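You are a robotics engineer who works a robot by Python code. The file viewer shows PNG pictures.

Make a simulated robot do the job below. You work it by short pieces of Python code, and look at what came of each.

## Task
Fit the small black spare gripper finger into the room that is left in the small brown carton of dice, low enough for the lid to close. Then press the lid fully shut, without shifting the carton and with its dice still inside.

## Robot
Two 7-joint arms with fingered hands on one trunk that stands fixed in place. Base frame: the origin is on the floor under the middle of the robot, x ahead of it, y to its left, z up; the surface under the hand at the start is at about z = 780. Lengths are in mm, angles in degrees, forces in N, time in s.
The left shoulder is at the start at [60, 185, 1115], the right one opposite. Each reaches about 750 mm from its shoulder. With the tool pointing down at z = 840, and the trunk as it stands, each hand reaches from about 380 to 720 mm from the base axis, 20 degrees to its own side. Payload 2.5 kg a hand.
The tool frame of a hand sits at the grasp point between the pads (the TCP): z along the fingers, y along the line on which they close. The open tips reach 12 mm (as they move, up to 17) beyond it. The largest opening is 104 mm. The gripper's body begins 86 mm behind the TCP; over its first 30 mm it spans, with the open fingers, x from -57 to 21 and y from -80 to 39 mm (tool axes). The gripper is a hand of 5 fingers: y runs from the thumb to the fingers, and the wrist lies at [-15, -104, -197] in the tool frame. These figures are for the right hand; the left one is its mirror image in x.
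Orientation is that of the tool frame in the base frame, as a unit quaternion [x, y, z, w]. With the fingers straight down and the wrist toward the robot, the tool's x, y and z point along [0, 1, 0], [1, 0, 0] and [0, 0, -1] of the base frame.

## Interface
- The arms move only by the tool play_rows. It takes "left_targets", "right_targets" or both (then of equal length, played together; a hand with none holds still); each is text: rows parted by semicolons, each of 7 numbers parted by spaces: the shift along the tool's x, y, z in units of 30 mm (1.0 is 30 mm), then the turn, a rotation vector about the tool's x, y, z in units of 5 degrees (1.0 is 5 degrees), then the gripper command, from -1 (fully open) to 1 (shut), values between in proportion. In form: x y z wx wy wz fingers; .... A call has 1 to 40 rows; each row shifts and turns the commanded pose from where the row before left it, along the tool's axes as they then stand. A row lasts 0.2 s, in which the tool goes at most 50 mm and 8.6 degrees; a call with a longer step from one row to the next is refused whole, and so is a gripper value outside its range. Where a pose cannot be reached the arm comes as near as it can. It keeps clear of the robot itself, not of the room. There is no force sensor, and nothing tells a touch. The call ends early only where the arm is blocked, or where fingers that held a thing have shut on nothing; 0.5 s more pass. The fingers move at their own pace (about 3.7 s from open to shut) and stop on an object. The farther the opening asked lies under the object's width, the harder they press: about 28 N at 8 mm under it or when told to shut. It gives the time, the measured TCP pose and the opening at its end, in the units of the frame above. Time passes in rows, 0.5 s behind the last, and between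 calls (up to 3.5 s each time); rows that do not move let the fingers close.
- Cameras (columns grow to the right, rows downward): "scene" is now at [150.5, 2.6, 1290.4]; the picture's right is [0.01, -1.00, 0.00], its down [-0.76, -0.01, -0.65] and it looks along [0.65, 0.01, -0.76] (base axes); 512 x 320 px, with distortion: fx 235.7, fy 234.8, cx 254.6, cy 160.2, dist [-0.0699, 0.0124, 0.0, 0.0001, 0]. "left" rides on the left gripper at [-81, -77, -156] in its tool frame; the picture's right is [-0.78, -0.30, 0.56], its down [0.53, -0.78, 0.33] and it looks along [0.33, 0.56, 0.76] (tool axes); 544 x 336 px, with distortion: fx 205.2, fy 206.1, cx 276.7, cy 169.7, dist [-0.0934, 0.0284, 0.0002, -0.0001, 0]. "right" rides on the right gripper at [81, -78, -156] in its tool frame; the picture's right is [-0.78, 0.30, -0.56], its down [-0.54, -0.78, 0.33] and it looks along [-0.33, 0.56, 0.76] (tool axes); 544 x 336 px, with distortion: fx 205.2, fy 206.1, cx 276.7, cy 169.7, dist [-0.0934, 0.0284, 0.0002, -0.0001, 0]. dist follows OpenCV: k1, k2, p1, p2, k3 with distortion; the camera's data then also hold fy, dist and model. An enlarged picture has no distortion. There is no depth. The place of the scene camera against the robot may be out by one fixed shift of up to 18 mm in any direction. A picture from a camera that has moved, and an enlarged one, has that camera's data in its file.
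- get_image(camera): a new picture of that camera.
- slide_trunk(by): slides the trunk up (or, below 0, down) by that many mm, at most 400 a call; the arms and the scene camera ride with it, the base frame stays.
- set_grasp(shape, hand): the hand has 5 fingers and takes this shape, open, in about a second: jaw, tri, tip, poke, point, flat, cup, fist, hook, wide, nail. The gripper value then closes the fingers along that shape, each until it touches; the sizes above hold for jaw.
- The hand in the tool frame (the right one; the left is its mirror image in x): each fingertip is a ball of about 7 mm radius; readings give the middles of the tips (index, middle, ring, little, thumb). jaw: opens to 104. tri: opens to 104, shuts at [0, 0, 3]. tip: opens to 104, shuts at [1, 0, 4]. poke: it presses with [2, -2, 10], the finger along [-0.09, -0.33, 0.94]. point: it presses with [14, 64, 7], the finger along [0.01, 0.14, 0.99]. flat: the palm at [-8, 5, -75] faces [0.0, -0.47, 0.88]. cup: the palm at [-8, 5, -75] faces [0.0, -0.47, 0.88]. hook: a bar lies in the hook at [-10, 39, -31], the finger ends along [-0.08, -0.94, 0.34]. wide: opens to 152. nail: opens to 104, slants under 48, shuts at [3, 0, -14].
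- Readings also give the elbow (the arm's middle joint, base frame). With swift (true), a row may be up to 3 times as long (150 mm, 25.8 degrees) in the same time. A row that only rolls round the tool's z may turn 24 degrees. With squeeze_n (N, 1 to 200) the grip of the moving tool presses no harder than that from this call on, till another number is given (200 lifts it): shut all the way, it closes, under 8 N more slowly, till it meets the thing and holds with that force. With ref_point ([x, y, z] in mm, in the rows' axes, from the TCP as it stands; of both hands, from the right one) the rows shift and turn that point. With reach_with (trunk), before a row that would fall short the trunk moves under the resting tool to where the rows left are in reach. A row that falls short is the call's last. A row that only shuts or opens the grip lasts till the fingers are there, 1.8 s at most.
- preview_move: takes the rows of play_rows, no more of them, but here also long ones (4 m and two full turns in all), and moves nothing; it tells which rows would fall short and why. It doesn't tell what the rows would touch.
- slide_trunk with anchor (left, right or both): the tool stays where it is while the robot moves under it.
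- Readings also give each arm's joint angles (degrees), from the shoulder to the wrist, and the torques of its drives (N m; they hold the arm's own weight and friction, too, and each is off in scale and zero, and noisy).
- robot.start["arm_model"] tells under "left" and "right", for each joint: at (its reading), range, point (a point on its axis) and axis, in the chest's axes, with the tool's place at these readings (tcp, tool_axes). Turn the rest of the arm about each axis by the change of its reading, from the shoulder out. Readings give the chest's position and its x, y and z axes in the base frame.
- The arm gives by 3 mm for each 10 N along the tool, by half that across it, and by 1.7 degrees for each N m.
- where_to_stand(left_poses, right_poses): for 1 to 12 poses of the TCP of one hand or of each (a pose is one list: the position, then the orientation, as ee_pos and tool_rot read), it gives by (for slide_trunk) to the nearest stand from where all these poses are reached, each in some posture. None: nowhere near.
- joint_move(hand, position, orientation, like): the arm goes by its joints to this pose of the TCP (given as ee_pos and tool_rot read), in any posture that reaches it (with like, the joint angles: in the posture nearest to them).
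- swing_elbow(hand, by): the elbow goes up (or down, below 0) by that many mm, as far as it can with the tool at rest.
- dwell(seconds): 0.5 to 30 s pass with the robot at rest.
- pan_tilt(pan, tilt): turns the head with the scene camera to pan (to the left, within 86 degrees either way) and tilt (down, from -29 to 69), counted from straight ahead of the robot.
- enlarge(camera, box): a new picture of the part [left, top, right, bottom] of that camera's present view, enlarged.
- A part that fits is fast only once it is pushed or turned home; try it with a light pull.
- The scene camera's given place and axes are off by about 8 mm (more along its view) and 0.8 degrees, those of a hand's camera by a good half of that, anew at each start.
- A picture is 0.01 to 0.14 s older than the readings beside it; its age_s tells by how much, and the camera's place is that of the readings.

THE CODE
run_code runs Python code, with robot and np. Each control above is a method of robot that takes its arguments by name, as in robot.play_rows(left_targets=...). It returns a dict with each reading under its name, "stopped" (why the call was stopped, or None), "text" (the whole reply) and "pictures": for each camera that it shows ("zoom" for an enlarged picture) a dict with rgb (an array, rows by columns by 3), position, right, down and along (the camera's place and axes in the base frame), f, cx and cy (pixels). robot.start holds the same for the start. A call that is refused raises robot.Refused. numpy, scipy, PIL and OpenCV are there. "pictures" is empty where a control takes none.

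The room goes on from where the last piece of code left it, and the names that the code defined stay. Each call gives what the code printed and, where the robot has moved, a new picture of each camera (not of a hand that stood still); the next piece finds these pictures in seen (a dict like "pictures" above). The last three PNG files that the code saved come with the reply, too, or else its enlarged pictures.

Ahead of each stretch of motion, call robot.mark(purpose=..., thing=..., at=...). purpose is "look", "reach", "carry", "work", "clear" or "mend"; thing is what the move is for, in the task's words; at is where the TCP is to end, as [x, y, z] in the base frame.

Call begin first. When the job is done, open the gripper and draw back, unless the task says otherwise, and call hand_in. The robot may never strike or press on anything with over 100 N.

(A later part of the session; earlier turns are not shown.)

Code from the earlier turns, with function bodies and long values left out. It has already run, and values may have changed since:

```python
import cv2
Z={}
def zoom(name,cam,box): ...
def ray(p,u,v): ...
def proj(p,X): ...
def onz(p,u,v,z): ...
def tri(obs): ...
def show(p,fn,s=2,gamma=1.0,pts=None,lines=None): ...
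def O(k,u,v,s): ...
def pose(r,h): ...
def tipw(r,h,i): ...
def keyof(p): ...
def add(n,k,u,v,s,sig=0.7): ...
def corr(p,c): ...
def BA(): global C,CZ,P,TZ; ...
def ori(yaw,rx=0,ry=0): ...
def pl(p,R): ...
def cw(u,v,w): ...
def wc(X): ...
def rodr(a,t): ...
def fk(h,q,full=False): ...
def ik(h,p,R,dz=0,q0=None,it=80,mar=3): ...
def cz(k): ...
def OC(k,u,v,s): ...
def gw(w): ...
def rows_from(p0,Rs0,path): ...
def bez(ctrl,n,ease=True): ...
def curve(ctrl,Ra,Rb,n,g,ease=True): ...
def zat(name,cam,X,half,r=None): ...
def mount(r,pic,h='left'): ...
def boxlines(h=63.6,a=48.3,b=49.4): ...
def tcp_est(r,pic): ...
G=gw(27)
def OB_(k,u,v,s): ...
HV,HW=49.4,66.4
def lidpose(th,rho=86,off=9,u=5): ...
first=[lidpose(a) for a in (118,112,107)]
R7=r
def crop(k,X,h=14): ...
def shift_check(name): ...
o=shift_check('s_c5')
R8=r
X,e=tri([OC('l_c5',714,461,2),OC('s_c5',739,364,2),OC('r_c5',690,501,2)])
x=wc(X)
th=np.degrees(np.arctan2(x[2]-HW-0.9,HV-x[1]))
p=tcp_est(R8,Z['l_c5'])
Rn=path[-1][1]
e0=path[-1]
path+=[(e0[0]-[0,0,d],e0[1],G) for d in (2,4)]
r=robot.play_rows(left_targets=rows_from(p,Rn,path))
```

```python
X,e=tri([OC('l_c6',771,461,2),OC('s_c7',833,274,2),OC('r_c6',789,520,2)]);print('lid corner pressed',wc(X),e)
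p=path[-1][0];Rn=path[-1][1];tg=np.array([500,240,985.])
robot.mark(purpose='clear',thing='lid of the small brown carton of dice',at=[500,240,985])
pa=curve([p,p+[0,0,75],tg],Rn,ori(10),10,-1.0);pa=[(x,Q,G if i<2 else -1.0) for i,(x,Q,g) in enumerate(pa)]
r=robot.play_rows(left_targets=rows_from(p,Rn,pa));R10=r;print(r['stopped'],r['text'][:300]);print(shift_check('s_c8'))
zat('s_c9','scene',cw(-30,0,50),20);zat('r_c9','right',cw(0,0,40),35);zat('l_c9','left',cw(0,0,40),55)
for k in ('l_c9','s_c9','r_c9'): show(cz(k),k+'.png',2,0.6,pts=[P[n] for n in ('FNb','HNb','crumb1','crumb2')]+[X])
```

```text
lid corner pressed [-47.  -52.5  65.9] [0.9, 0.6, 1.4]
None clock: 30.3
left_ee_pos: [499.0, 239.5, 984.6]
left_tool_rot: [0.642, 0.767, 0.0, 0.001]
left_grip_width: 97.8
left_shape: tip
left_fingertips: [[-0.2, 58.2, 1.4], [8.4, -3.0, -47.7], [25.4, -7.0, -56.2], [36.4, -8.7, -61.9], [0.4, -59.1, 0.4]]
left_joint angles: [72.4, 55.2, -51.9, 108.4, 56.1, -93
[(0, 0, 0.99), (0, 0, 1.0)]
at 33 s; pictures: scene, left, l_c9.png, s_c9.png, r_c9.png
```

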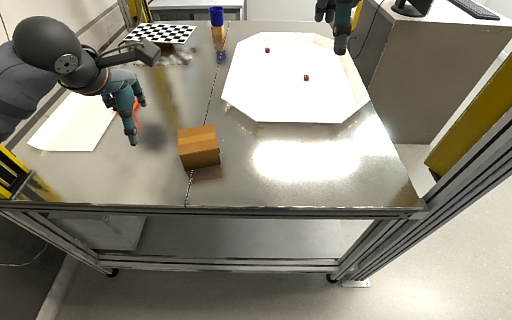

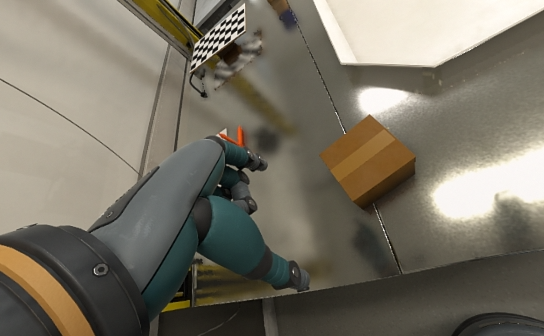

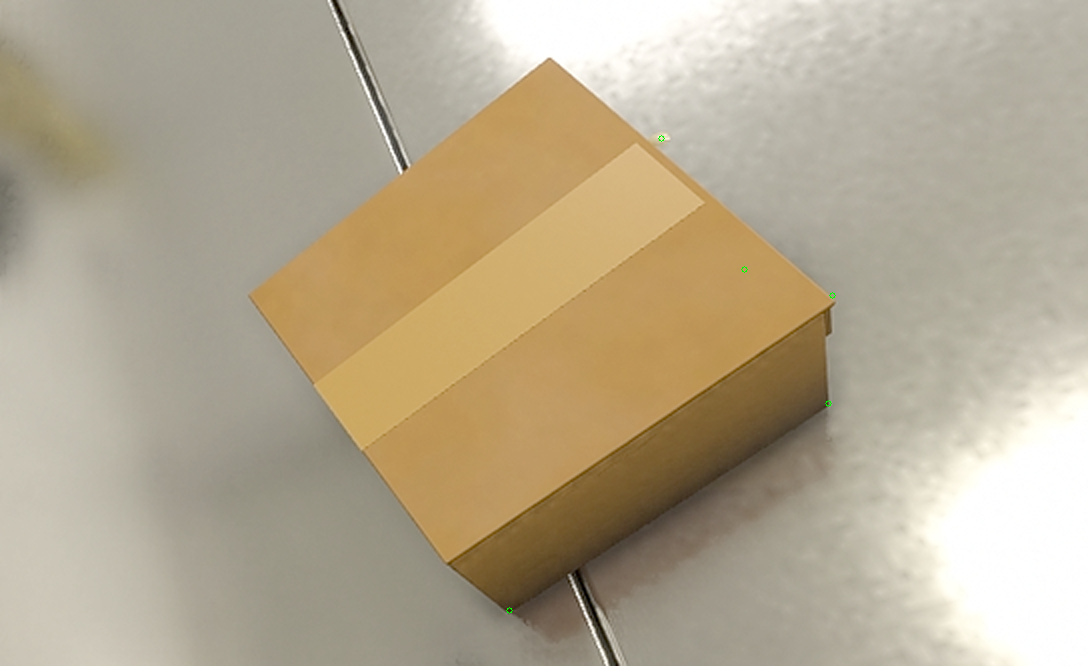

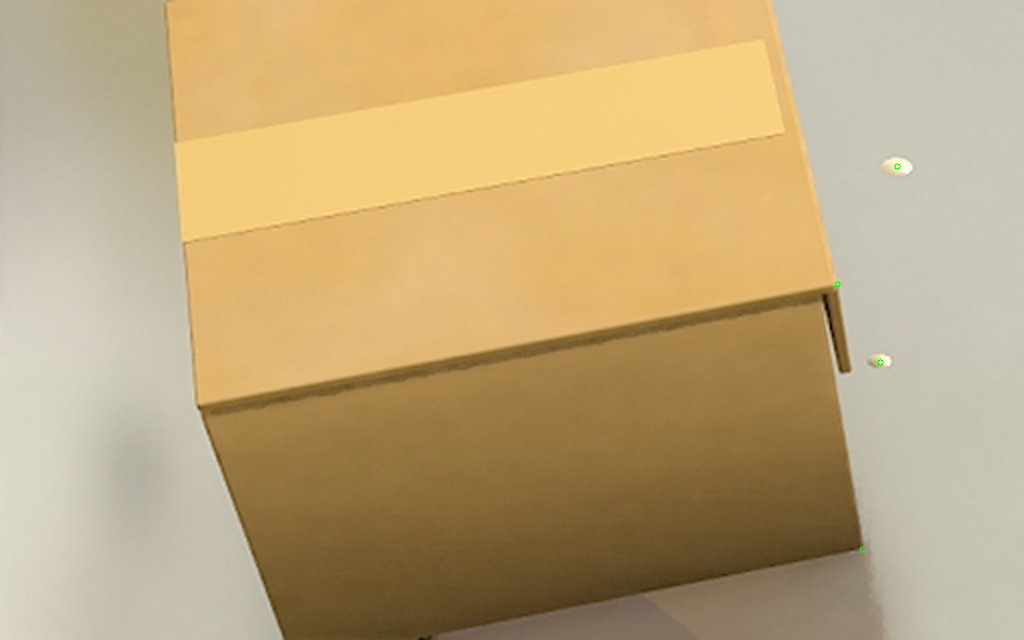

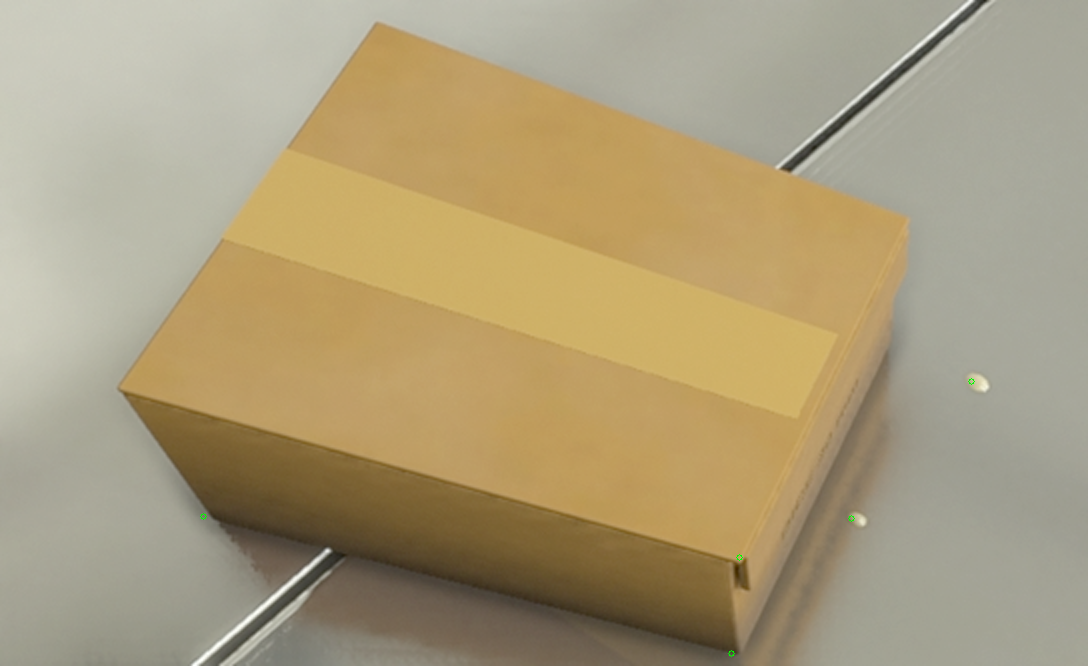

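Request:
hand_in()

```text
Handed in.
```

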